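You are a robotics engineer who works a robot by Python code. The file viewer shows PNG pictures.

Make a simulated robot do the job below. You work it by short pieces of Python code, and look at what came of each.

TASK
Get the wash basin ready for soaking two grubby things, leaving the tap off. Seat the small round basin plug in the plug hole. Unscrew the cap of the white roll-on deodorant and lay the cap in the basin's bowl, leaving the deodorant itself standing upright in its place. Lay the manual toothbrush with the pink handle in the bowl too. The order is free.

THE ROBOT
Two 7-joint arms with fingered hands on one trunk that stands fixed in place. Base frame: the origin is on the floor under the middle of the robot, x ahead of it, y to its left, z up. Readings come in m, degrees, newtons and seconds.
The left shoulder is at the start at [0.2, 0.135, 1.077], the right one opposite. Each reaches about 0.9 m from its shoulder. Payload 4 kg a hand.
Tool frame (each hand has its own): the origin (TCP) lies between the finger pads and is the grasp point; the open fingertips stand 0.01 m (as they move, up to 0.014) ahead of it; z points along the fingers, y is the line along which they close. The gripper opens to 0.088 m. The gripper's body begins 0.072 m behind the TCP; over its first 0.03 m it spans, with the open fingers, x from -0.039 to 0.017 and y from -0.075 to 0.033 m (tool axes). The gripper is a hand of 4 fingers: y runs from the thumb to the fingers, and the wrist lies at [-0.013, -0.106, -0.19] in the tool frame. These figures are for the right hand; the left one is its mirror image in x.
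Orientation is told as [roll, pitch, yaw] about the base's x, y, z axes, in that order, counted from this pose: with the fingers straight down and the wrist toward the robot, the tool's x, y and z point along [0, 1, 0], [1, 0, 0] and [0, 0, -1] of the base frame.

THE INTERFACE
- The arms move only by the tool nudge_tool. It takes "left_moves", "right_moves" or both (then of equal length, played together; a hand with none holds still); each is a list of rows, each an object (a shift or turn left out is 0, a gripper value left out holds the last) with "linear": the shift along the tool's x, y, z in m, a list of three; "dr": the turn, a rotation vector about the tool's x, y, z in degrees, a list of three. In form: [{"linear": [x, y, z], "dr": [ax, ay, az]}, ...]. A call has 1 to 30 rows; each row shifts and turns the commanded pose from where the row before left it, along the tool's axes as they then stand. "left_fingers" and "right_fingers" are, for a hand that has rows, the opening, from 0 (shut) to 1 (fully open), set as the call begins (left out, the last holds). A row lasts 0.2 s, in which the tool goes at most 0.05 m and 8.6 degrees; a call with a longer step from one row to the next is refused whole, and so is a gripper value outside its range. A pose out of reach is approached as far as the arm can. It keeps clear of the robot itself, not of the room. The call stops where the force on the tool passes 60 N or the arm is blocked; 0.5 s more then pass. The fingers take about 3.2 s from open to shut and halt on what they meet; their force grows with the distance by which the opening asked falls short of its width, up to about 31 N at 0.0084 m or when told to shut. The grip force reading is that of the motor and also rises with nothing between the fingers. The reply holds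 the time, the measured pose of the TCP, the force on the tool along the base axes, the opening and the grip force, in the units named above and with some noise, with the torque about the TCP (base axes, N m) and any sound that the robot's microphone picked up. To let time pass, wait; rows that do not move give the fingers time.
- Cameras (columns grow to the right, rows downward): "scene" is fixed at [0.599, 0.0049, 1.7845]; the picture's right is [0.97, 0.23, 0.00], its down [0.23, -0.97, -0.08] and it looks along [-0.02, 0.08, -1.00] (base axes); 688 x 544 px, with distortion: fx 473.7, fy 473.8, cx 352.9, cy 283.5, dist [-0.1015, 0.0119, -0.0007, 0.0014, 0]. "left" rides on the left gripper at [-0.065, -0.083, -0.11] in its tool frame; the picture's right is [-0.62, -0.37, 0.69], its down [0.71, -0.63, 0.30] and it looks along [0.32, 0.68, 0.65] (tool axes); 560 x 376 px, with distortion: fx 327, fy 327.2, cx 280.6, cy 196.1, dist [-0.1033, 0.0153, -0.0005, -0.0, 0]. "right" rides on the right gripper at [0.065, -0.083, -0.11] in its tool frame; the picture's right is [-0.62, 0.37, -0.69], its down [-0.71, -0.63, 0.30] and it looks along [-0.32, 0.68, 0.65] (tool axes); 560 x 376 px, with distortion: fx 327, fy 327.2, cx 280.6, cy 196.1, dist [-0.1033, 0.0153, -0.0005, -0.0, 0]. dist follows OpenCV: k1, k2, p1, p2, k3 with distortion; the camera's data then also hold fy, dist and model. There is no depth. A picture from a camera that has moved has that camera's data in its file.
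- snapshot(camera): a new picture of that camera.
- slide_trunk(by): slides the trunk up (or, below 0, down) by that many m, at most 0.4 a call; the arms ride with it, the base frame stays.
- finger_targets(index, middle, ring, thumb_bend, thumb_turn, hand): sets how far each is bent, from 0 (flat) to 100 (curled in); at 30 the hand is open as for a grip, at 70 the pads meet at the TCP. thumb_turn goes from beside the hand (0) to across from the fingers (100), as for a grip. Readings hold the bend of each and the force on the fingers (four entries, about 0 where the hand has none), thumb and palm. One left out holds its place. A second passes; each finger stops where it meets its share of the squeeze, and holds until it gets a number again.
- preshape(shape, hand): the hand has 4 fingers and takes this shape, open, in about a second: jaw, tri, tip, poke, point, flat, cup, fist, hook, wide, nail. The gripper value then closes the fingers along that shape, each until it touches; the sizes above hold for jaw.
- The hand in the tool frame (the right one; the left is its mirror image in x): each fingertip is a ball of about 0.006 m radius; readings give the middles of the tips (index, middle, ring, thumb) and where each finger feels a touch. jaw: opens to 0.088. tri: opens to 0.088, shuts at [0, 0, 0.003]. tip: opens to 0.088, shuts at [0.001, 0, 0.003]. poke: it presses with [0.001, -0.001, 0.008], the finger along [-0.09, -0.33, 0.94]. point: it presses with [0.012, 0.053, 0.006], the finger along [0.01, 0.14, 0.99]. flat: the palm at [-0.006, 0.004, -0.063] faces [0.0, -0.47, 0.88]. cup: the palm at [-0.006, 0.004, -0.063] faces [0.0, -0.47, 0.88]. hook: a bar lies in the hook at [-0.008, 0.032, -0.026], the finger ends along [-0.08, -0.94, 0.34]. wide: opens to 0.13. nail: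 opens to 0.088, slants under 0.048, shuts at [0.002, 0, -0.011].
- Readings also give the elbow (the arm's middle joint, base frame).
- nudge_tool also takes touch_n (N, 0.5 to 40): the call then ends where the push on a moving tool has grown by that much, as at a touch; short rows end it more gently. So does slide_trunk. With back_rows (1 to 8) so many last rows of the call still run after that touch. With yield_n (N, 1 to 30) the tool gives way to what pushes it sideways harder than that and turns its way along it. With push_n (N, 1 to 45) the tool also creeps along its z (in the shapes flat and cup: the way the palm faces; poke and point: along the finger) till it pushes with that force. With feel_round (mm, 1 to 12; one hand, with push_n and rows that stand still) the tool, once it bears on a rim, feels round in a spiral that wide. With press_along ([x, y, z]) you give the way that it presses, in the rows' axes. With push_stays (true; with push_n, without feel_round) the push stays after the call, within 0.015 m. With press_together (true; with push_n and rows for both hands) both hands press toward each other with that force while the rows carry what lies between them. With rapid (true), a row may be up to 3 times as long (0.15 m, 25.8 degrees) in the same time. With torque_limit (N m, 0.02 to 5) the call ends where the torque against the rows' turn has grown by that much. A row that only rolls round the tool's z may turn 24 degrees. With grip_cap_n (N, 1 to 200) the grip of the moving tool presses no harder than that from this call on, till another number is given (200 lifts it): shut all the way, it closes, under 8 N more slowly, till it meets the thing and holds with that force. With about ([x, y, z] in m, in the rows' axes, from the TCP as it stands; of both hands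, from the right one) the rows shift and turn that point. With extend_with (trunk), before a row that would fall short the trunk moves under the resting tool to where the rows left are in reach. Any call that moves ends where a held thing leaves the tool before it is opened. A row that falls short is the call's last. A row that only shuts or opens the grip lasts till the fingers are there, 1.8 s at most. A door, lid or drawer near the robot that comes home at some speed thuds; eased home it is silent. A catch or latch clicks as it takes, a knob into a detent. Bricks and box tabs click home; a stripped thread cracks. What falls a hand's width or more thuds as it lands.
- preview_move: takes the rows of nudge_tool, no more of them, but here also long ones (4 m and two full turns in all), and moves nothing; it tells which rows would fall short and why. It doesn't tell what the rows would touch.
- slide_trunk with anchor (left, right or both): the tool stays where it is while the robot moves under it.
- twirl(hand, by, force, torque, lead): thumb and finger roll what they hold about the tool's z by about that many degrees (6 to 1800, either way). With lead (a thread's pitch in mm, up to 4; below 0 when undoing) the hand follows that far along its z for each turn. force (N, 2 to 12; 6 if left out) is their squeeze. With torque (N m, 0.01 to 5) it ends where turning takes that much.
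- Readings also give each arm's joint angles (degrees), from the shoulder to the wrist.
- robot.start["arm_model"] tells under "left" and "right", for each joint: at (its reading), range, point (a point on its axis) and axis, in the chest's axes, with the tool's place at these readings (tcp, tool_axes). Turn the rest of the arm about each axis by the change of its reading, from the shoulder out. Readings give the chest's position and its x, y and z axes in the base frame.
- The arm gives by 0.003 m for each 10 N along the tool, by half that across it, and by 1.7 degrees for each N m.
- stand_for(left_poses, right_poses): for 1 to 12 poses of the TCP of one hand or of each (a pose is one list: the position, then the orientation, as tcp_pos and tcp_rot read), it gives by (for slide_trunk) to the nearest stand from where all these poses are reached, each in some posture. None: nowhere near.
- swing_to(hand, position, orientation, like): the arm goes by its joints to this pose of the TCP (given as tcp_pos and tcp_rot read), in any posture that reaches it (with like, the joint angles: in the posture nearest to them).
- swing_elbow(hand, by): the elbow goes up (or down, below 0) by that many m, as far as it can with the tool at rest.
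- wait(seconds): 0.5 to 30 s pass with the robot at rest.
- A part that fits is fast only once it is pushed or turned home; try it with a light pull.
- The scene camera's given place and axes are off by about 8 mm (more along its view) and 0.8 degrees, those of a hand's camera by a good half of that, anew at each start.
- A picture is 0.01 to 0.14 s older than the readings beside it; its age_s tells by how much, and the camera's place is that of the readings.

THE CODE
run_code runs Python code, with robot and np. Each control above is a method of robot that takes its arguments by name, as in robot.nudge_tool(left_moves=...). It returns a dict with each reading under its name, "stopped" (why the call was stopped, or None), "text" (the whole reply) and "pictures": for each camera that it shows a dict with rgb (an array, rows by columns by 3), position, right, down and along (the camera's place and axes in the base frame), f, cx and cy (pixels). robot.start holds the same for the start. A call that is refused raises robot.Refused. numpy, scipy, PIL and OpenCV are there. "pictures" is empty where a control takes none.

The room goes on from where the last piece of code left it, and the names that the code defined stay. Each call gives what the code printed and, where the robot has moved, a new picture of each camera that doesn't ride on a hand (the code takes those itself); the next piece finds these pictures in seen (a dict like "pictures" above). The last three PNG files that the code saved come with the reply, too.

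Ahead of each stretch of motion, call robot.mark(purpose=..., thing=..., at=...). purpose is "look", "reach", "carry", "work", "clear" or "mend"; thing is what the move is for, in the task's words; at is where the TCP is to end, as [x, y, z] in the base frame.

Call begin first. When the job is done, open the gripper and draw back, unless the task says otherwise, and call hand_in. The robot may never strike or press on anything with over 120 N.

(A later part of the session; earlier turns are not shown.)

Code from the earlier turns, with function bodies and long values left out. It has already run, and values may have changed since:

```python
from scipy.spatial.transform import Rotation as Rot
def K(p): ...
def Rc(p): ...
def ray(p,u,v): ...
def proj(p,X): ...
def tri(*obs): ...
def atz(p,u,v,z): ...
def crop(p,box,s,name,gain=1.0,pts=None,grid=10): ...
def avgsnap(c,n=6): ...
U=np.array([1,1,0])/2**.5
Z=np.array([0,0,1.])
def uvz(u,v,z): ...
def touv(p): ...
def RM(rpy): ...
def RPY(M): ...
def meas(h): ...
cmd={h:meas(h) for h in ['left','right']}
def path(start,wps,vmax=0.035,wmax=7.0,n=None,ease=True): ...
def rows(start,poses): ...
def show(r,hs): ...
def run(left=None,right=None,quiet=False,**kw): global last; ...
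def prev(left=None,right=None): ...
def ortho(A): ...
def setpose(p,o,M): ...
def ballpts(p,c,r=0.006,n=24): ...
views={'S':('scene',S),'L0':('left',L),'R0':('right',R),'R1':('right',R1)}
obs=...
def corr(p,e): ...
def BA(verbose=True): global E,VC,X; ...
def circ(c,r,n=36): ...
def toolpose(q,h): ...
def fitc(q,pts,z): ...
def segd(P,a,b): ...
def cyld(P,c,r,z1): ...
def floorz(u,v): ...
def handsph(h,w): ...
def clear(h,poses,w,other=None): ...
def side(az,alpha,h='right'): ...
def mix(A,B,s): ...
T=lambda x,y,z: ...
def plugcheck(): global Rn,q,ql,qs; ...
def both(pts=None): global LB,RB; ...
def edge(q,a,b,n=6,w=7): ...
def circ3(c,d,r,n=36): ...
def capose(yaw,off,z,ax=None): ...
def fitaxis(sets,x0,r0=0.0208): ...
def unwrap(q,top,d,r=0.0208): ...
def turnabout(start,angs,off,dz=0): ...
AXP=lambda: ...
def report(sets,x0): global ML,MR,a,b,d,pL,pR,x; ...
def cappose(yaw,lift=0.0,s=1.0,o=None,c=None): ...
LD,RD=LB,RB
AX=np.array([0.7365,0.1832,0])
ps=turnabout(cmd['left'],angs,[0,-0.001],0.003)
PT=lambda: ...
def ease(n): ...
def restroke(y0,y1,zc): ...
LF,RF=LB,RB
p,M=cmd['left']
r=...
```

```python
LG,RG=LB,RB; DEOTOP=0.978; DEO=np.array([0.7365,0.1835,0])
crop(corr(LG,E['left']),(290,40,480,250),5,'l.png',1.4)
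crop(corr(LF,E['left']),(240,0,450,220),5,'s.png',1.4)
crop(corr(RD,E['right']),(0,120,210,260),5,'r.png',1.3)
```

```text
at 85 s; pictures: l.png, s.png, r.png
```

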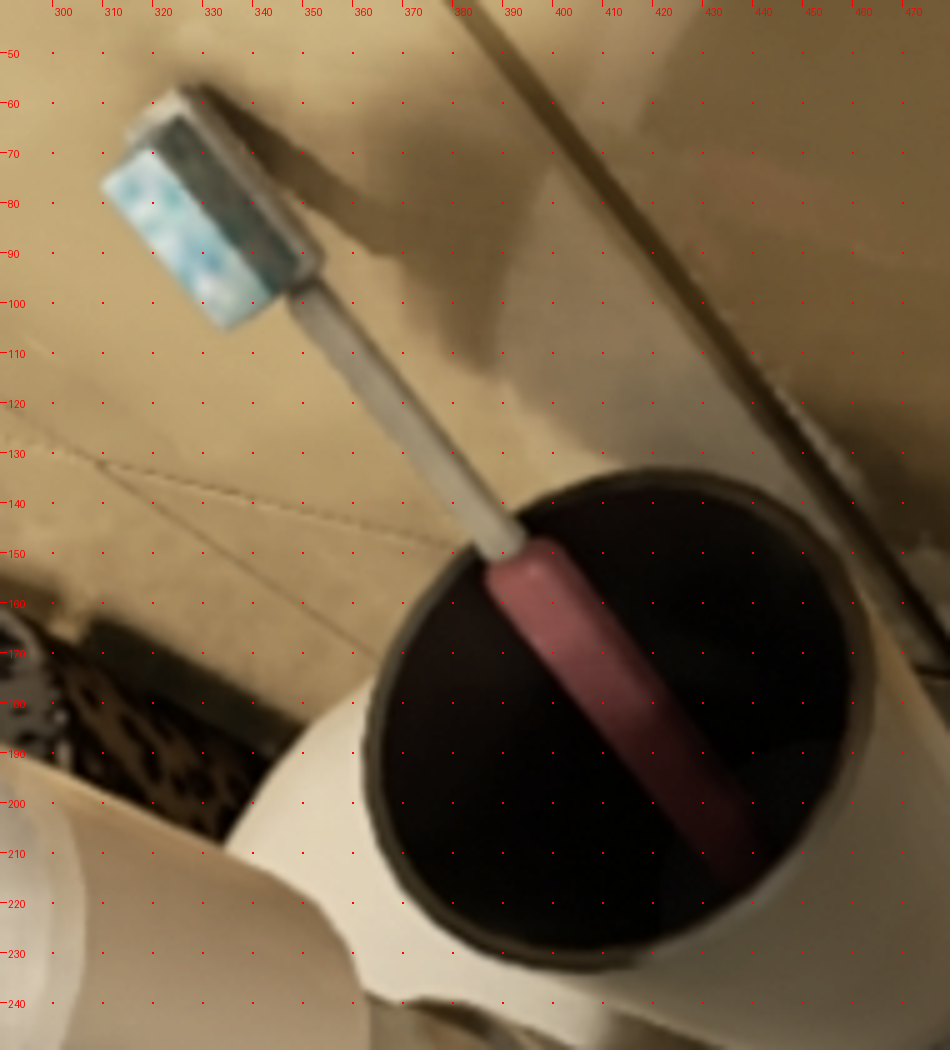

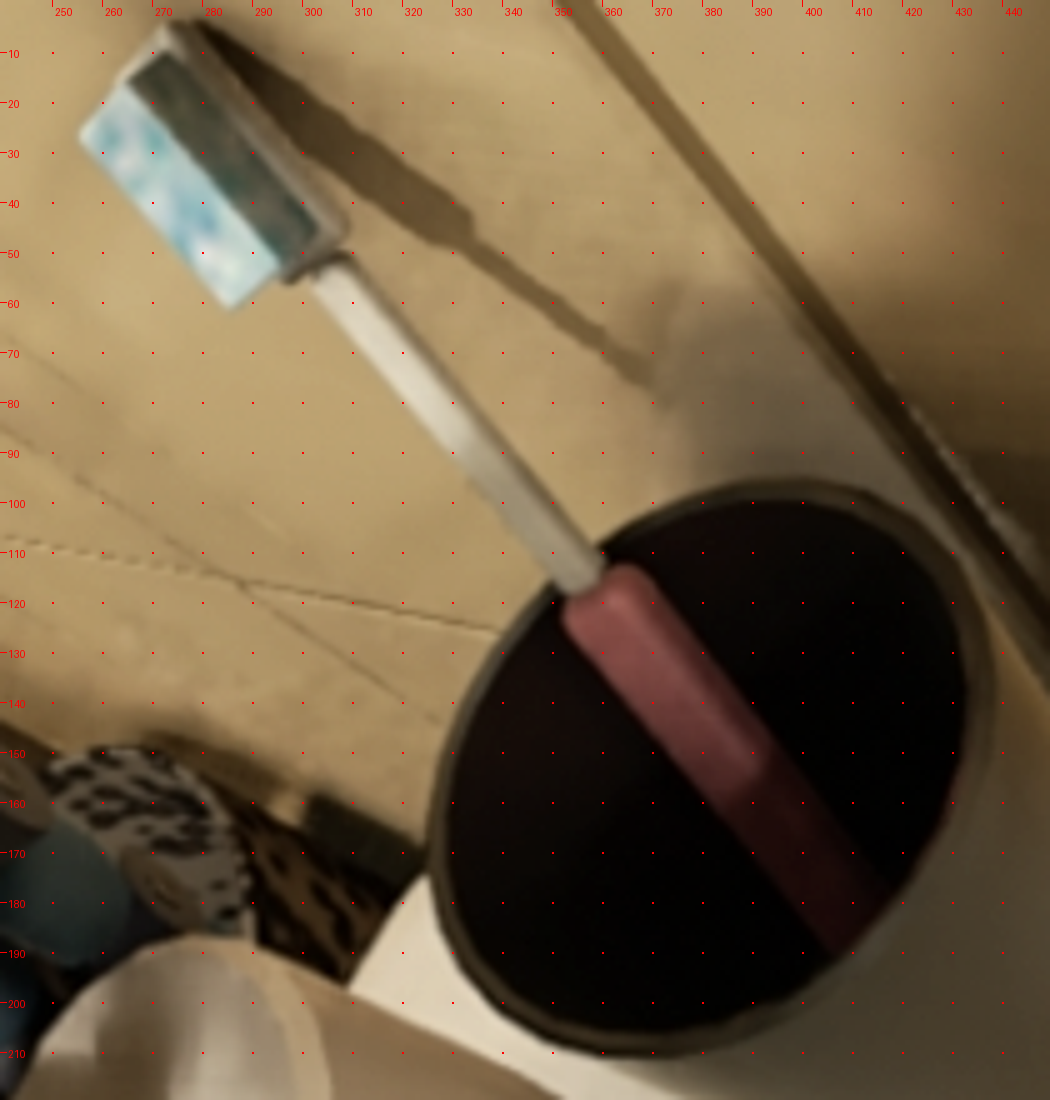

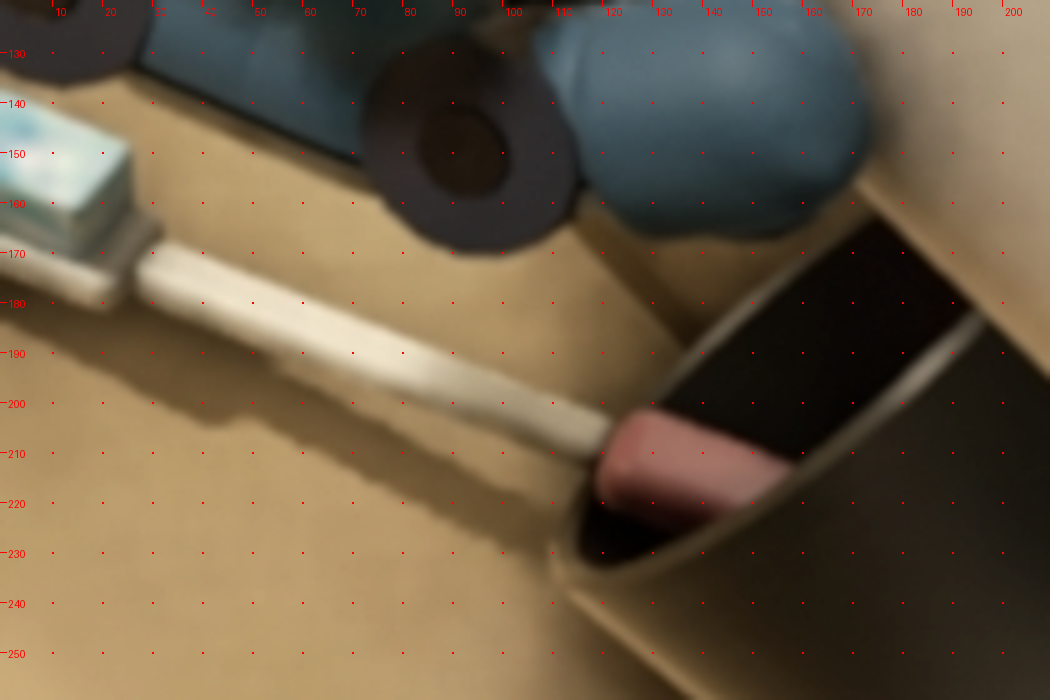

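```python
for k in ['knob5','knob6','knob9','disc9','knob11']: obs.pop(k,None)
for v in ['R5','R6','R9','R11']: views.pop(v,None); obs['hole'].pop(v,None)
views.update({'LD':('left',LD),'LF':('left',LF),'LG':('left',LG),'RD':('right',RD)})
obs['pink'].update({'LD':(300,82.5,1.2),'LF':(357,116,1.2),'LG':(391.3,150,1.2),'RD':(120.5,208,1.5)})
obs['neck']={'S':(491,196,0.8),'LD':(233.5,41,1.2),'LF':(304,51.7,1.2),'LG':(349.3,96.3,1.2),'RD':(28,172,1.5)}
obs['head'].update({'LD':(190.3,12,1.5),'LF':(268.5,9.5,1.5),'LG':(320.3,61.7,1.5)})
BA()
BP=X['pink']; BD=(X['head']-BP)/np.linalg.norm(X['head']-BP); print(BD,touv(BD),np.linalg.norm(X['neck']-BP),np.linalg.norm(X['head']-BP),(BP[2]-0.853)/BD[2])
rimG=[(362.3,190),(368,165),(382,148),(400,137),(422,133),(445,139),(459,154),(465,175),(458,203),(440,223),(405,234),(378,224)]
print(fitc(VC['LG'],rimG,0.950))
```

```text
cost 22.6369772062506
scene [-0.0037 -0.0021 -0.0063] [ 0.1406 -0.2589 -0.5836]
left [ 0.0012  0.007  -0.0026] [-0.0606  0.1703 -0.1797]
right [0.003  0.0016 0.0024] [-0.0946 -0.2154 -0.0849]
knob [0.7928 0.1274 0.8767] uv [ 0.6507 -0.4705  0.8767] sd [0.0012 0.0007 0.0016] {'S': [0.0, 0.0], 'L0': [-0.3, -0.6], 'R0': [-0.1, 0.2], 'R1': [-0.1, -0.1], 'R2': [-0.1, -0.1]}
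disc [0.7921 0.1274 0.8573] uv [ 0.6502 -0.47    0.8573] sd [0.0013 0.0008 0.0018] {'S': [-0.2, 0.4], 'L0': [-0.4, 0.1], 'R0': [-0.1, -0.3], 'R1': [0.2, 0.2], 'R2': [-0.6, -0.5]}
hole [ 0.7934 -0.0204  0.7108] uv [ 0.5466 -0.5755  0.7108] sd [0.0018 0.0009 0.0031] {'S': [0.3, -0.3], 'L0': [0.3, -0.1], 'R0': [-0.1, 0.3], 'R1': [0.2, 0.3], 'R4': [-0.1, -0.0]}
cap [0.7359 0.1837 0.9989] uv [ 0.6502 -0.3905  0.9989] sd [0.0008 0.0006 0.0009] {'S': [-0.2, 0.1], 'L0': [-0.3, 0.1], 'R1': [0.1, -0.0], 'LA': [-0.0, 0.2], 'RA': [0.2, -0.0]}
pink [0.7721 0.2561 0.9542] uv [ 0.727  -0.3649  0.9542] sd [0.0007 0.0007 0.0009] {'S': [-0.1, -0.1], 'L0': [0.4, -0.2], 'LA': [0.1, -0.2], 'RA': [-0.2, -0.0], 'LD': [0.3, -0.5], 'LF': [-0.2, -0.1], 'LG': [0.3, -0.2], 'RD': [-0.0, 0.2]}
head [0.7703 0.295  1.0211] uv [ 0.7533 -0.3361  1.0211] sd [0.0008 0.0009 0.0009] {'S': [0.1, 0.5], 'L0': [0.5, 0.8], 'LD': [-0.9, 0.7], 'LF': [0.0, -0.9], 'LG': [-0.0, -1.6]}
cup [0.7744 0.2298 0.9506] uv [ 0.7101 -0.3851  0.9506] sd [0.0013 0.0009 0.0022] {'S': [-0.2, 0.2], 'L0': [-0.6, 0.1]}
mirr [0.8073 0.2615 1.1632] uv [ 0.7557 -0.3859  1.1632] sd [0.0014 0.001  0.0014] {'S': [0.1, -0.3], 'L0': [0.6, -0.3]}
lab [0.7229 0.1691 0.9025] uv [ 0.6307 -0.3916  0.9025] sd [0.0014 0.0017 0.0029] {'R1': [-0.0, -0.1], 'R2': [0.0, 0.0]}
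lab2 [0.7228 0.17   0.8759] uv [ 0.6313 -0.3909  0.8759] sd [0.0013 0.0015 0.003 ] {'R1': [-0.2, -0.4], 'R2': [0.1, 0.2]}
neck [0.7709 0.2786 0.9964] uv [ 0.7421 -0.3481  0.9964] sd [0.0008 0.001  0.0009] {'S': [0.7, -2.0], 'LD': [0.5, -0.4], 'LF': [-0.2, 0.7], 'LG': [-0.1, 1.0], 'RD': [0.4, -0.9]}
[-0.0238  0.503   0.864 ] [0.3388 0.3725 0.864 ] 0.047805655656514866 0.0773893365938606 0.11717204771987477
(array([0.7743, 0.2302, 0.0352]), np.float64(0.0008531527767813088))
at 85 s; pictures: none, as the robot has not moved
```

```python
ND=(X['neck']-BP)/np.linalg.norm(X['neck']-BP); G=BP+0.025*ND
_hs=handsph
def handsph(h,w):
    n,C,rad=_hs(h,w)
    if h=='left':
        C=C.copy(); C[6]=[0.021,-0.008,-0.03]; C[7]=[0.024,0.012,-0.025]; C[8]=[0.027,0.018,-0.045]; C[0,0]=-0.007; C[3,0]=0.007
    return n,C,rad
def clearv(h,pose,w):
    n,C,rad=handsph(h,w); P=pose[0]+C@pose[1].T; Q=touv(P)
    D={'wall':0.758-Q[:,0],'deo':cyld(P,DEO,0.019,0.978),'cup':cyld(P,X['cup'],0.035,0.951),'lever':segd(Q,[0.57,-0.578,0.978],[0.68,-0.578,0.97])-0.016,'head':segd(P,X['neck']+[0,-0.004,0.003],X['head']+[0,-0.004,0.003])-0.009}
    return {k:(round(float((d-rad).min()),3),n[(d-rad).argmin()]) for k,d in D.items()}
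def bgrasp(phi,beta,sgn,s=0.025):
    z0=U-ND*(U@ND); z0/=np.linalg.norm(z0); z0=Rot.from_rotvec(ND*np.radians(phi)).apply(z0)
    y=np.cross(z0,ND)*sgn; z=z0*np.cos(np.radians(beta))-ND*np.sin(np.radians(beta))
    M=np.array([np.cross(y,z),y,z]).T; return (BP+s*ND-0.003*z,M)
for sgn in (1,-1):
  for phi in (-30,-15,0,15):
    for beta in (0,20,35):
        g=bgrasp(phi,beta,sgn); wr=g[0]+g[1]@[0.013,-0.106,-0.19]
        st=robot.stand_for(left_poses=[[float(v) for v in np.r_[g[0],RPY(g[1])]]])
        print(sgn,phi,beta,RPY(g[1]).round(0),'wrist',wr.round(2),clearv('left',g,0.022),st.get('by'))
```

```text
1 -30 0 [ 86. -28. -77.] wrist [0.56 0.33 0.95] {'wall': (0.008, 'ttip'), 'deo': (0.019, 'fing'), 'cup': (0.017, 'ttip'), 'lever': (0.185, 'fing'), 'head': (0.005, 'tip')} 0.0
1 -30 20 [ 66. -28. -77.] wrist [0.58 0.36 1.01] {'wall': (0.008, 'ttip'), 'deo': (0.031, 'fing'), 'cup': (0.017, 'ttip'), 'lever': (0.189, 'fing'), 'head': (0.001, 'fing')} 0.0
1 -30 35 [ 51. -28. -77.] wrist [0.6  0.39 1.04] {'wall': (0.0, 'wrist'), 'deo': (0.038, 'fing'), 'cup': (0.018, 'ttip'), 'lever': (0.191, 'tip'), 'head': (-0.006, 'fing')} 0.0
1 -15 0 [ 78. -26. -61.] wrist [0.55 0.28 0.98] {'wall': (0.012, 'ttip'), 'deo': (0.014, 'palm'), 'cup': (0.017, 'ttip'), 'lever': (0.178, 'fing'), 'head': (0.005, 'tip')} 0.0
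1 -15 20 [ 58. -26. -61.] wrist [0.56 0.32 1.03] {'wall': (0.012, 'ttip'), 'deo': (0.03, 'fing'), 'cup': (0.017, 'ttip'), 'lever': (0.182, 'fing'), 'head': (0.0, 'fing')} 0.0
1 -15 35 [ 43. -26. -61.] wrist [0.59 0.35 1.07] {'wall': (0.011, 'ttip'), 'deo': (0.04, 'fing'), 'cup': (0.018, 'ttip'), 'lever': (0.184, 'fing'), 'head': (-0.007, 'fing')} 0.0
1 0 0 [ 72. -22. -45.] wrist [0.56 0.23 1.01] {'wall': (0.014, 'tip'), 'deo': (0.008, 'palm'), 'cup': (0.017, 'ttip'), 'lever': (0.171, 'fing'), 'head': (0.005, 'tip')} 0.0
1 0 20 [ 52. -22. -45.] wrist [0.57 0.27 1.06] {'wall': (0.012, 'tip'), 'deo': (0.032, 'palm'), 'cup': (0.017, 'ttip'), 'lever': (0.176, 'fing'), 'head': (-0.0, 'fing')} 0.0
1 0 35 [ 37. -22. -45.] wrist [0.59 0.31 1.09] {'wall': (0.01, 'tip'), 'deo': (0.043, 'fing'), 'cup': (0.017, 'ttip'), 'lever': (0.179, 'fing'), 'head': (-0.007, 'fing')} 0.0
1 15 0 [ 67. -16. -30.] wrist [0.58 0.18 1.03] {'wall': (0.01, 'tip'), 'deo': (0.01, 'palm'), 'cup': (0.017, 'tip'), 'lever': (0.161, 'fing'), 'head': (0.006, 'tip')} 0.0
1 15 20 [ 47. -16. -30.] wrist [0.58 0.23 1.08] {'wall': (0.008, 'tip'), 'deo': (0.034, 'palm'), 'cup': (0.017, 'ttip'), 'lever': (0.169, 'fing'), 'head': (-0.0, 'fing')} 0.0
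1 15 35 [ 32. -16. -30.] wrist [0.6  0.26 1.11] {'wall': (0.006, 'tip'), 'deo': (0.049, 'fing'), 'cup': (0.018, 'ttip'), 'lever': (0.176, 'fing'), 'head': (-0.006, 'fing')} 0.0
-1 -30 0 [-86.  28. 103.] wrist [0.6  0.14 1.03] {'wall': (0.006, 'tip'), 'deo': (0.018, 'palm'), 'cup': (0.001, 'fing'), 'lever': (0.183, 'wrist'), 'head': (0.01, 'ttip')} -0.1
-1 -30 20 [-66.  28. 103.] wrist [0.61 0.17 1.09] {'wall': (0.004, 'tip'), 'deo': (0.036, 'palm'), 'cup': (0.012, 'fing'), 'lever': (0.191, 'ttip'), 'head': (0.009, 'ttip')} 0.0
-1 -30 35 [-51.  28. 103.] wrist [0.63 0.19 1.13] {'wall': (0.003, 'tip'), 'deo': (0.044, 'thumb'), 'cup': (0.013, 'tip'), 'lever': (0.191, 'ttip'), 'head': (0.008, 'thumb')} 0.0
-1 -15 0 [-78.  26. 119.] wrist [0.65 0.1  1.05] {'wall': (0.01, 'tip'), 'deo': (-0.002, 'palm'), 'cup': (-0.002, 'fing'), 'lever': (0.136, 'wrist'), 'head': (0.01, 'ttip')} 0.0
-1 -15 20 [-58.  26. 119.] wrist [0.65 0.14 1.1 ] {'wall': (0.008, 'tip'), 'deo': (0.025, 'palm'), 'cup': (0.011, 'fing'), 'lever': (0.175, 'wrist'), 'head': (0.009, 'ttip')} 0.0
-1 -15 35 [-43.  26. 119.] wrist [0.67 0.17 1.14] {'wall': (0.006, 'tip'), 'deo': (0.039, 'tip'), 'cup': (0.013, 'tip'), 'lever': (0.19, 'ttip'), 'head': (0.008, 'thumb')} 0.0
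-1 0 0 [-72.  22. 135.] wrist [0.7  0.08 1.06] {'wall': (0.014, 'tip'), 'deo': (-0.005, 'palm'), 'cup': (-0.001, 'fing'), 'lever': (0.091, 'wrist'), 'head': (0.01, 'ttip')} 0.0
-1 0 20 [-52.  22. 135.] wrist [0.7  0.11 1.12] {'wall': (0.012, 'tip'), 'deo': (0.023, 'palm'), 'cup': (0.012, 'fing'), 'lever': (0.141, 'wrist'), 'head': (0.01, 'ttip')} 0.0
-1 0 35 [-37.  22. 135.] wrist [0.71 0.15 1.15] {'wall': (0.01, 'tip'), 'deo': (0.034, 'tip'), 'cup': (0.012, 'tip'), 'lever': (0.177, 'wrist'), 'head': (0.008, 'thumb')} 0.0
-1 15 0 [-67.  16. 150.] wrist [0.75 0.07 1.07] {'wall': (0.012, 'ttip'), 'deo': (-0.006, 'palm'), 'cup': (0.002, 'fing'), 'lever': (0.057, 'wrist'), 'head': (0.01, 'tip')} 0.0
-1 15 20 [-47.  16. 150.] wrist [0.75 0.1  1.12] {'wall': (0.012, 'ttip'), 'deo': (0.017, 'palm'), 'cup': (0.012, 'tip'), 'lever': (0.116, 'wrist'), 'head': (0.01, 'ttip')} 0.0
-1 15 35 [-32.  16. 150.] wrist [0.76 0.14 1.16] {'wall': (-0.009, 'cam'), 'deo': (0.032, 'fing'), 'cup': (0.013, 'tip'), 'lever': (0.155, 'wrist'), 'head': (0.008, 'thumb')} 0.0
at 85 s; pictures: scene
```

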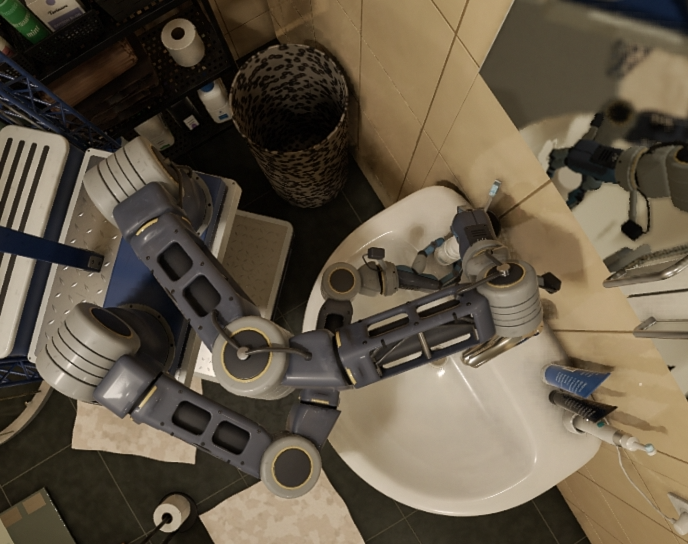

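```python
PARK=(np.array([0.60,-0.30,1.05]),side(12,30))
robot.mark(purpose='clear',thing='roll-on deodorant',at=[0.60,-0.30,1.05])
r=run(right=[cmd['right']],right_fingers=0.72,quiet=True); print(r['right_finger forces'],r['right_width'])
both(PT())
p,M=cmd['right']
WR=[(p-0.055*M[:,2],M),(np.array([0.665,0.03,0.965]),side(48,16)),(np.array([0.645,-0.14,1.01]),side(30,24)),PARK]
pr=path(cmd['right'],WR,vmax=0.04); print(len(pr))
MC=RM([0,0,22])
WL=[(uvz(0.60,-0.40,1.05),RM([0,0,70])),(uvz(0.50,-0.45,1.0),RM([0,0,35])),(uvz(0.455,-0.55,0.88),MC),(uvz(0.485,-0.63,0.80),MC),(uvz(0.52,-0.648,0.775),MC)]
pl=path(cmd['left'],WL,vmax=0.03,wmax=6); print(len(pl))
pr=pr+[pr[-1]]*(len(pl)-len(pr))
clear('right',pr,0.064); clear('left',pl,0.036,('right',pr,0.064))
print('cap vs deo',min(cyld((p_+M_@[0,0,0.031])[None],DEO,0.04,0.978)[0] for p_,M_ in pl),'plug',min(cyld((p_+M_@[0,0,0.031])[None],X['hole'],0.03,0.737)[0] for p_,M_ in pl))
pv=prev(left=pl,right=pr)
```

```text
right meas-aim [0.0009 0.0012 0.0001]
[0.1, 0.1, 0.0, 0.0, 0.0, 0.0] 0.0651
16
28
right {'wall': (0.104, 'tip', 0), 'basin': (0.026, 'wrist', 0), 'spout': (0.088, 'fing', 3), 'lever': (0.092, 'fing', 3), 'tap': (0.11, 'fing', 0), 'deo': (0.013, 'tip', 0), 'cup': (0.038, 'tip', 0), 'brush': (0.098, 'ttip', 0), 'plug': (0.188, 'fing', 1)}
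left {'wall': (0.059, 'cam', 0), 'basin': (0.038, 'fing', 27), 'spout': (0.045, 'palm', 23), 'lever': (0.066, 'fing', 18), 'tap': (0.105, 'palm', 27), 'deo': (0.049, 'ttip', 0), 'cup': (0.077, 'tip', 0), 'brush': (0.077, 'tip', 0), 'plug': (0.069, 'tip', 27), 'other': (0.088, 'wrist', 22)}
cap vs deo 0.02772312079437045 plug 0.04777260499713447
left hand would fall short: row 19, 20, 21, 22, 23, 24, 25, 26 (row 19: the arm would meet the other arm; short by 0.031 m and 2.0 degrees; another posture of the arm reaches the last pose; with extend_with the robot looks for a place from which the rows are in reach)
right hand would fall short: row 7, 8, 9, 10, 11, 12, 13, 14, 15 (row 7: joint 4 at its end (1 is at the shoulder); short by 0.011 m and 1.0 degrees; the last pose is in reach with the trunk moved by -0.1 m; with extend_with the robot looks for a place from which the rows are in reach)
left fingertips at the last pose, as now bent (base frame): [[0.848, -0.089, 0.772], [0.843, -0.075, 0.772], [0.814, -0.073, 0.83], [0.802, -0.1, 0.773]]
right fingertips at the last pose, as now bent (base frame): [[0.615, -0.335, 1.054], [0.607, -0.336, 1.042], [0.598, -0.339, 1.032], [0.596, -0.261, 1.05]]
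at 86 s; pictures: scene, r.png, l.png
```

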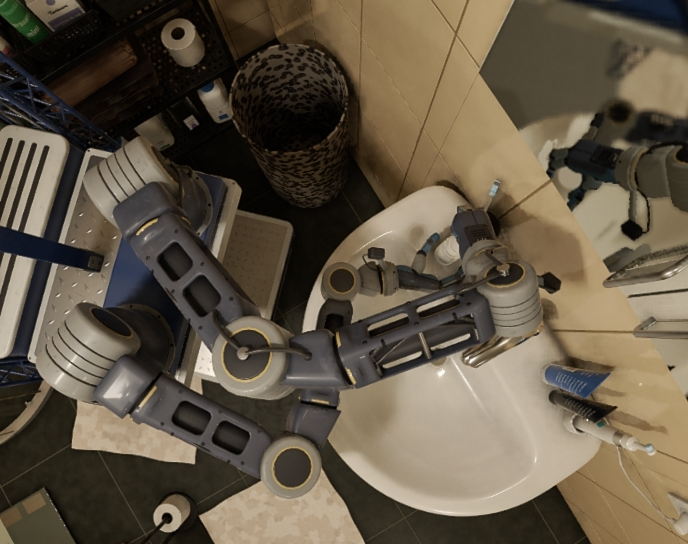

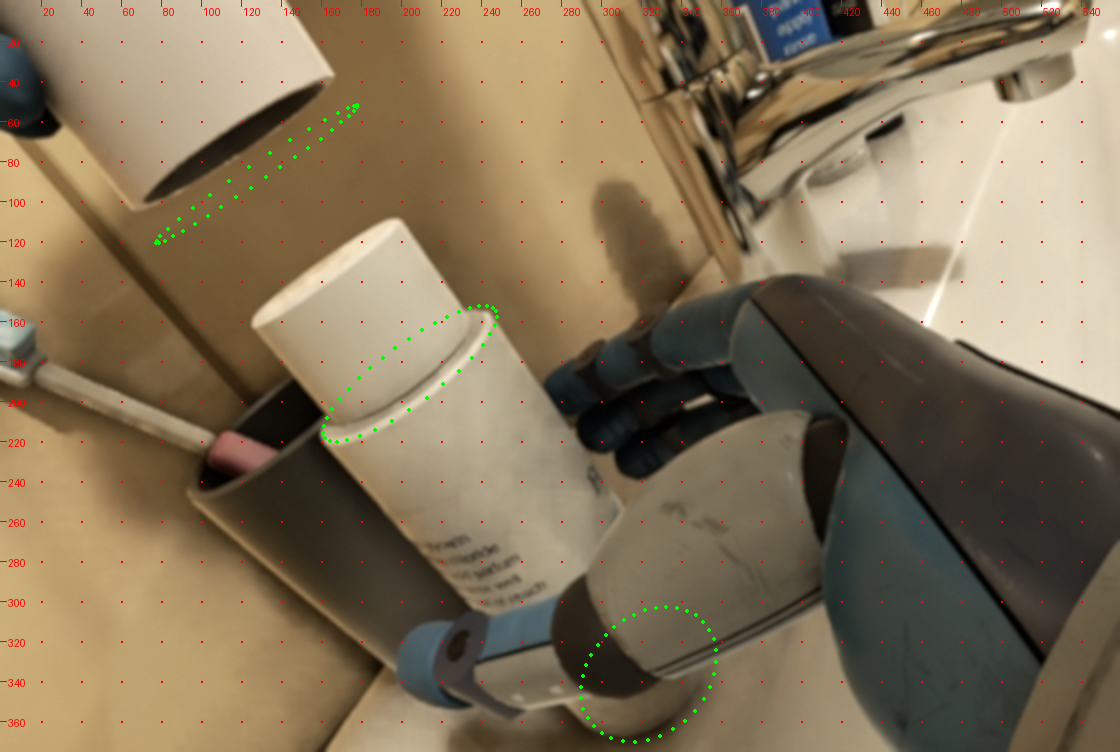

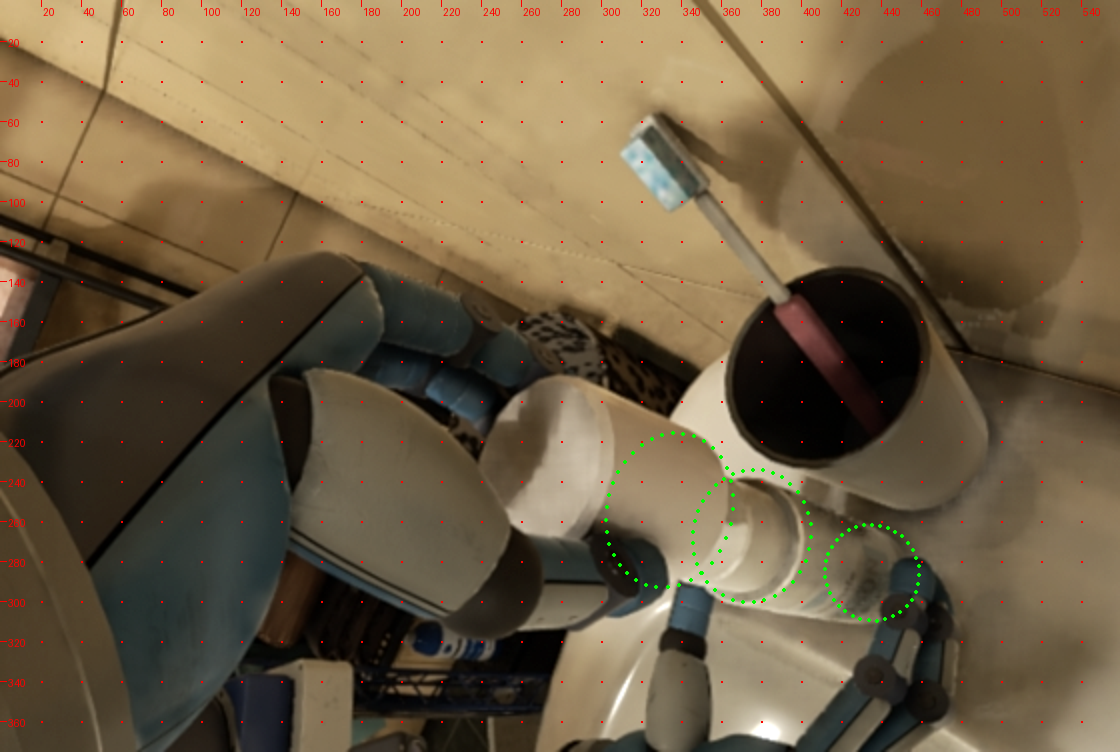

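```python
SH=np.array([0.2,-0.135,0])
def polar(r_,ang,z,az,al): return (SH+[r_*np.cos(np.radians(ang)),r_*np.sin(np.radians(ang)),z],side(az,al))
p,M=cmd['right']
PARK=polar(0.56,-32,1.04,8,30)
WR=[(p-0.055*M[:,2],M),polar(0.52,19,0.955,56,16),polar(0.52,0,0.99,40,22),polar(0.54,-16,1.02,24,27),PARK]
pr=path(cmd['right'],WR,vmax=0.04); print(len(pr),PARK[0])
pr=pr+[pr[-1]]*(len(pl)-len(pr))
clear('right',pr,0.064); clear('left',pl,0.036,('right',pr,0.064))
print(max(np.linalg.norm(r_['linear']) for r_ in rows(cmd['right'],pr)))
pv=prev(left=pl,right=pr)
```

```text
20 [ 0.6749 -0.4318  1.04  ]
right {'wall': (0.104, 'tip', 0), 'basin': (0.026, 'wrist', 0), 'spout': (0.067, 'tip', 5), 'lever': (0.064, 'tip', 5), 'tap': (0.111, 'fing', 0), 'deo': (0.012, 'tip', 0), 'cup': (0.037, 'tip', 0), 'brush': (0.098, 'ttip', 0), 'plug': (0.187, 'fing', 2)}
left {'wall': (0.059, 'cam', 0), 'basin': (0.038, 'fing', 27), 'spout': (0.045, 'palm', 23), 'lever': (0.066, 'fing', 18), 'tap': (0.105, 'palm', 27), 'deo': (0.049, 'ttip', 0), 'cup': (0.077, 'tip', 0), 'brush': (0.077, 'tip', 0), 'plug': (0.069, 'tip', 27), 'other': (0.1, 'ttip', 0)}
0.03587656706596323
every row is in reach
left fingertips at the last pose, as now bent (base frame): [[0.848, -0.089, 0.772], [0.843, -0.075, 0.772], [0.814, -0.073, 0.83], [0.802, -0.1, 0.773]]
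right fingertips at the last pose, as now bent (base frame): [[0.688, -0.468, 1.044], [0.679, -0.468, 1.032], [0.671, -0.471, 1.022], [0.674, -0.392, 1.04]]
at 86 s; pictures: scene
```

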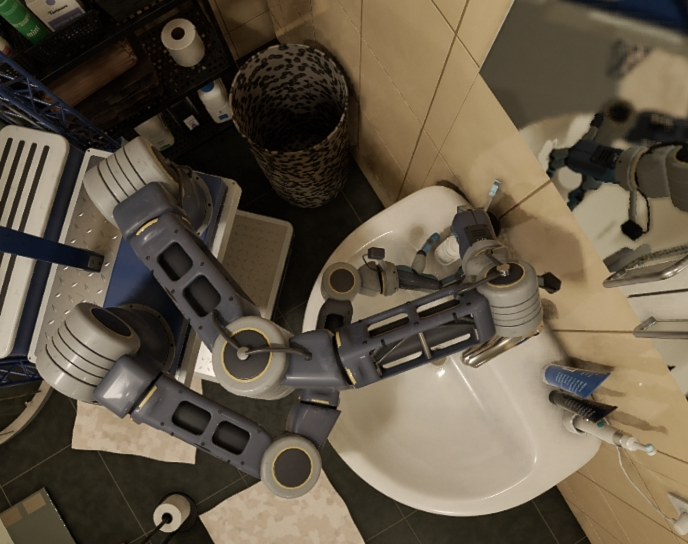

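```python
robot.mark(purpose='carry',thing='cap of the roll-on deodorant',at=[0.826,-0.09,0.75])
r=run(left=pl,right=pr)
both([X['hole']])
```

```text
left meas-aim [-0.0011 -0.0009  0.0001]
right meas-aim [-0.0002  0.0015 -0.0005]
t 92.6 stopped: None
  left tcp_pos [0.8248, -0.0914, 0.7751]
  left tcp_rot [0.0, 0.1, 22.0]
  left contact_force [-0.4, 0.3, -0.1]
  left ft_torque [0.03, 0.0, 0.0]
  left width 0.0313
  left grip_force 19.9
  left bend [55.0, 56.0, 100.0, 55.0, 100.0]
  left finger forces [9.9, 10.2, 0.0, 0.0, 18.7, 0.1]
  left fingertips [[-0.007, 0.0218, 0.0032], [0.008, 0.0219, 0.0025], [0.0221, -0.0047, -0.0547], [-0.0006, -0.0251, 0.002]]
  left joint angles [-55.1, 82.8, -58.2, 73.3, 58.4, 26.5, 20.6]
  left elbow [0.4332, -0.1438, 1.1085]
  right tcp_pos [0.6747, -0.4303, 1.0395]
  right tcp_rot [59.7, 0.1, -81.8]
  right contact_force [-0.4, 0.5, 0.0]
  right ft_torque [0.0, -0.02, 0.01]
  right width 0.0656
  right grip_force 0.1
  right bend [41.0, 42.0, 41.0, 40.0, 99.0]
  right finger forces [0.1, 0.0, 0.0, 0.0, 0.0, 0.1]
  right fingertips [[0.0053, 0.0383, 0.0039], [-0.0097, 0.037, 0.0032], [-0.0228, 0.0383, -0.0002], [0.0002, -0.0391, 0.0032]]
  right joint angles [95.0, 64.5, 82.9, 128.5, 32.1, -56.9, -9.2]
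  right elbow [0.2092, -0.4627, 1.2306]
  | left_touch: [[-0.0053, 0.0185, 0.0029], [0.0063, 0.0187, 0.0034], -, [-0.0001, -0.022, 0.0017]]
  | left joints allow a turn about the tool's z of: [120.0, -50.0]
  | right joints allow a turn about the tool's z of: [310.0, -90.0]
  | trunk travel left (down, up): [-0.534, 0.236]
  | chest position: [0.201, -0.0005, 1.0798]
at 93 s; pictures: scene, r.png, l.png
```

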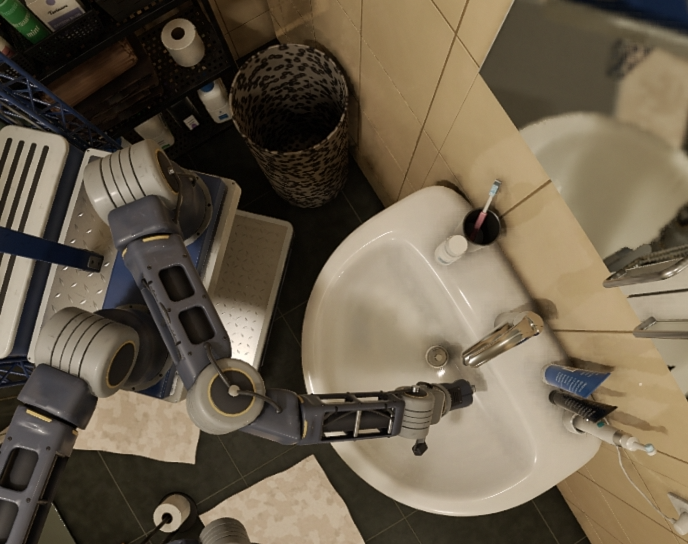

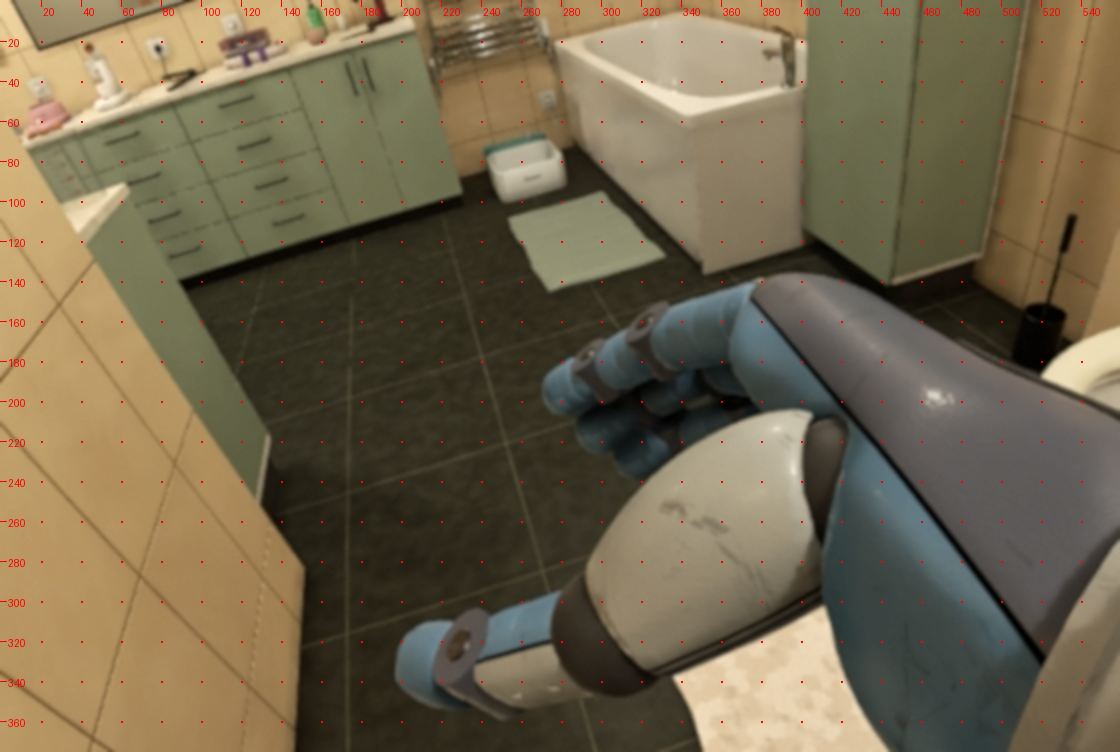

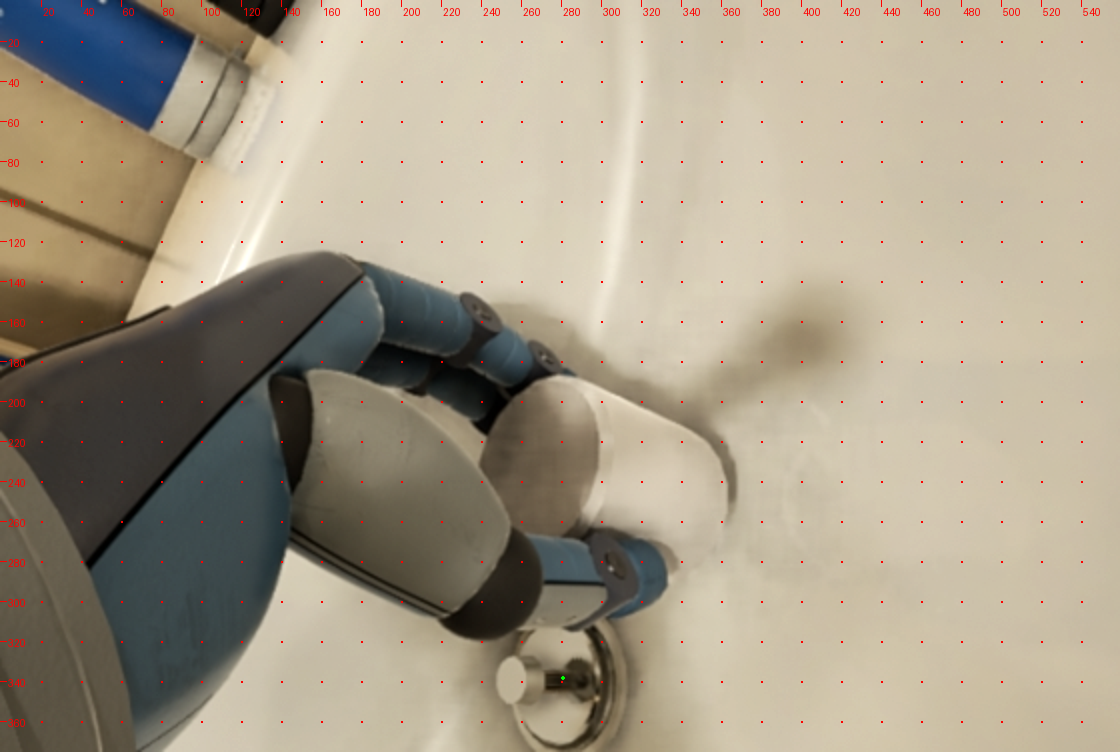

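```python
p,M=cmd['left']
zs=[0.004,0.009,0.014]+list(np.arange(0.017,0.045,0.0025))
r=run(left=[(p-[0,0,z],M) for z in zs],touch_n=2)
LB=avgsnap('left'); crop(corr(LB,E['left']),(180,120,440,376),4,'l.png',1.0,grid=20)
```

```text
left meas-aim [-0.0018 -0.0003  0.0219]
t 94.9 stopped: stopped in row 9 (left hand): the force on the tool changed by as much as was asked; the commanded pose now lies on the row's line, as far along as the tool got
  left tcp_pos [0.8241, -0.0908, 0.7524]
  left tcp_rot [0.0, 0.2, 22.0]
  left contact_force [-0.6, -0.3, -0.4]
  left ft_torque [0.01, 0.01, -0.01]
  left width 0.0312
  left grip_force 20.5
  left bend [55.0, 56.0, 100.0, 56.0, 100.0]
  left finger forces [10.5, 10.4, 0.0, 0.0, 19.2, 0.0]
  left fingertips [[-0.007, 0.0218, 0.0032], [0.008, 0.0219, 0.0025], [0.0221, -0.0047, -0.0547], [0.0008, -0.0253, 0.0021]]
  left joint angles [-54.4, 85.1, -57.1, 71.8, 58.6, 25.1, 21.8]
  left elbow [0.4337, -0.1397, 1.091]
  | left_touch: [[-0.0063, 0.02, 0.003], [0.0057, 0.0191, 0.004], -, [0.0006, -0.023, 0.0014]]
  | left joints allow a turn about the tool's z of: [120.0, -50.0]
  | trunk travel left (down, up): [-0.535, 0.235]
  | chest position: [0.201, -0.0005, 1.0797]
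  | stopped in row 9 (left hand): the force on the tool changed by as much as was asked; the commanded pose now lies on the row's line, as far along as the tool got
at 95 s; pictures: scene, l.png
```

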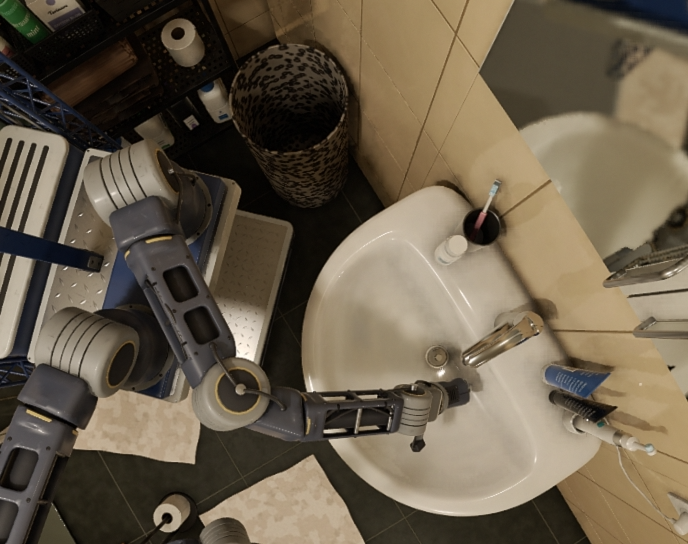

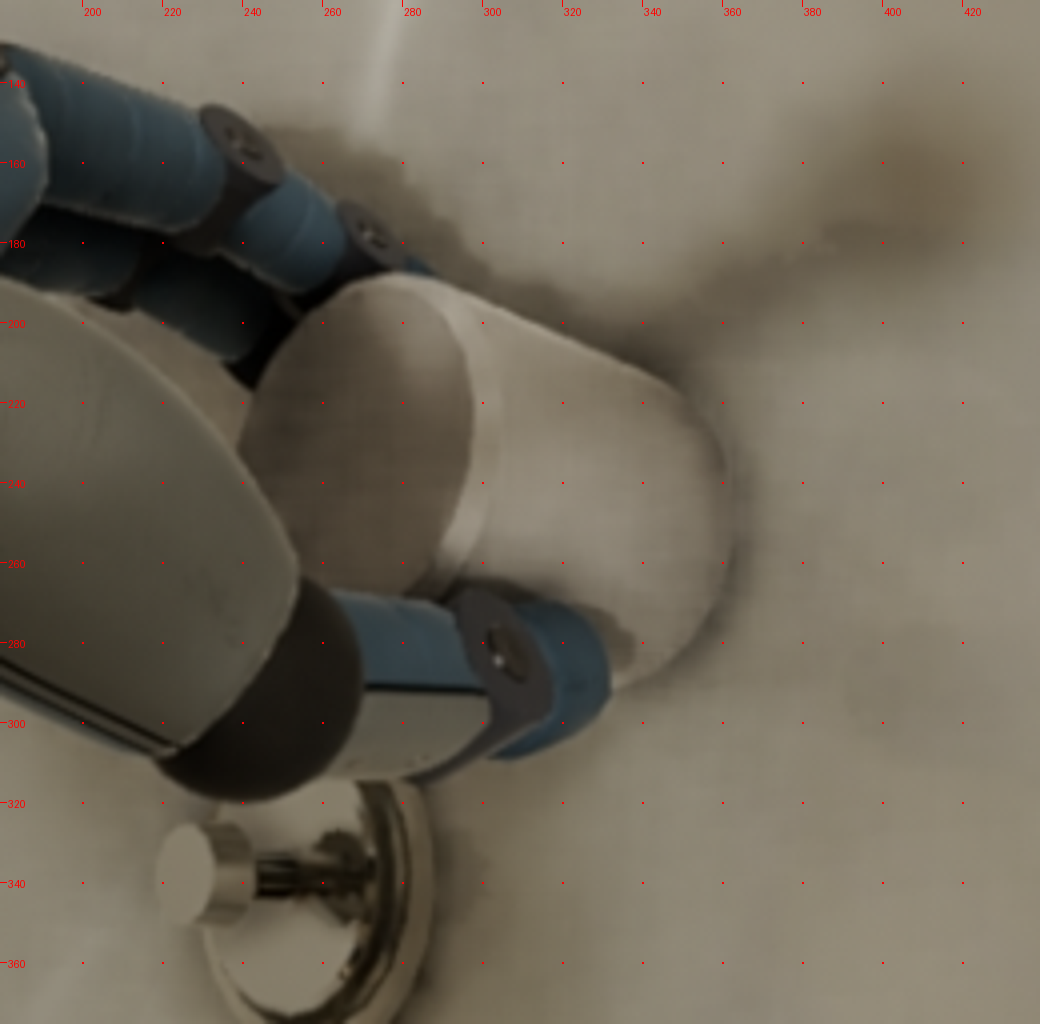

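```python
robot.mark(purpose='clear',thing='cap of the roll-on deodorant',at=[0.805,-0.094,0.805])
cmd['left']=(np.array([0.8245,-0.091,0.7522]),MC); p=cmd['left'][0]
ps=[(p,MC)]*5+path((p,MC),[(p+[0,0,0.028],MC),(uvz(0.503,-0.636,0.805),MC)],n=4)
clear('left',ps,0.058)
r=run(left=ps,left_fingers=0.66)
LB=avgsnap('left'); crop(corr(LB,E['left']),(180,120,440,376),4,'l.png',1.0,grid=20)
BG=bgrasp(-6,14,1,0.023); BPRE=(BG[0]-0.045*BG[1][:,2],BG[1]); print(BG[0],RPY(BG[1]),clearv('left',BG,0.024),clearv('left',BPRE,0.024))
WL=[(uvz(0.47,-0.56,0.89),mix(MC,BG[1],0.15)),(uvz(0.52,-0.42,1.0),mix(MC,BG[1],0.6)),(BG[0]-0.11*BG[1][:,2],mix(MC,BG[1],0.97)),BPRE]
pl=path(cmd['left'],WL,vmax=0.035,wmax=7); print(len(pl)); clear('left',pl,0.05)
pv=prev(left=pl+[BG,(BG[0]+0.13*Z,BG[1])])
```

```text
left {'wall': (0.187, 'fing', 0), 'basin': (0.017, 'tip', 4), 'spout': (0.039, 'palm', 7), 'lever': (0.071, 'flange', 7), 'tap': (0.106, 'palm', 0), 'deo': (0.223, 'palm', 8), 'cup': (0.247, 'palm', 0), 'brush': (0.313, 'palm', 8), 'plug': (0.054, 'fing', 4)}
left meas-aim [ 0.0015 -0.0011  0.0009]
t 98.6 stopped: None
  left tcp_pos [0.8069, -0.0951, 0.8059]
  left tcp_rot [0.0, 0.2, 22.0]
  left contact_force [0.9, -0.1, 0.5]
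  left ft_torque [-0.03, 0.0, -0.03]
  left width 0.0596
  left grip_force 0.0
  left bend [43.0, 43.0, 95.0, 43.0, 99.0]
  left finger forces [0.1, 0.0, 0.0, 0.0, 0.0, 0.0]
  left fingertips [[-0.0071, 0.0348, 0.003], [0.0078, 0.0354, 0.0033], [0.021, -0.0057, -0.0481], [-0.0003, -0.0361, 0.0032]]
  left joint angles [-58.1, 77.7, -57.7, 79.4, 56.6, 25.7, 19.4]
  left elbow [0.4163, -0.1511, 1.1407]
  | left joints allow a turn about the tool's z of: [130.0, -60.0]
  | trunk travel left (down, up): [-0.535, 0.235]
  | chest position: [0.2009, -0.0005, 1.0798]
[0.7692 0.2657 0.9759] [ 60.0026 -23.4899 -51.209 ] {'wall': (0.015, 'tip'), 'deo': (0.024, 'palm'), 'cup': (0.016, 'ttip'), 'lever': (0.176, 'fing'), 'head': (0.002, 'fing')} {'wall': (0.053, 'tip'), 'deo': (0.027, 'fing'), 'cup': (0.037, 'ttip'), 'lever': (0.189, 'fing'), 'head': (0.026, 'tip')}
18
left {'wall': (0.05, 'ttip', 17), 'basin': (0.069, 'fing', 0), 'spout': (0.032, 'palm', 1), 'lever': (0.054, 'fing', 4), 'tap': (0.122, 'fing', 0), 'deo': (0.025, 'tip', 17), 'cup': (0.041, 'ttip', 17), 'brush': (0.041, 'ttip', 17), 'plug': (0.086, 'tip', 0)}
left hand would fall short: row 13, 14 (row 13: joint 4 at its end (1 is at the shoulder); short by 0.037 m and 7.0 degrees; another posture of the arm reaches the last pose; with extend_with the robot looks for a place from which the rows are in reach)
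left fingertips at the last pose, as now bent (base frame): [[0.792, 0.238, 1.112], [0.795, 0.246, 1.125], [0.733, 0.264, 1.141], [0.752, 0.293, 1.09]]
at 99 s; pictures: scene, l.png
```

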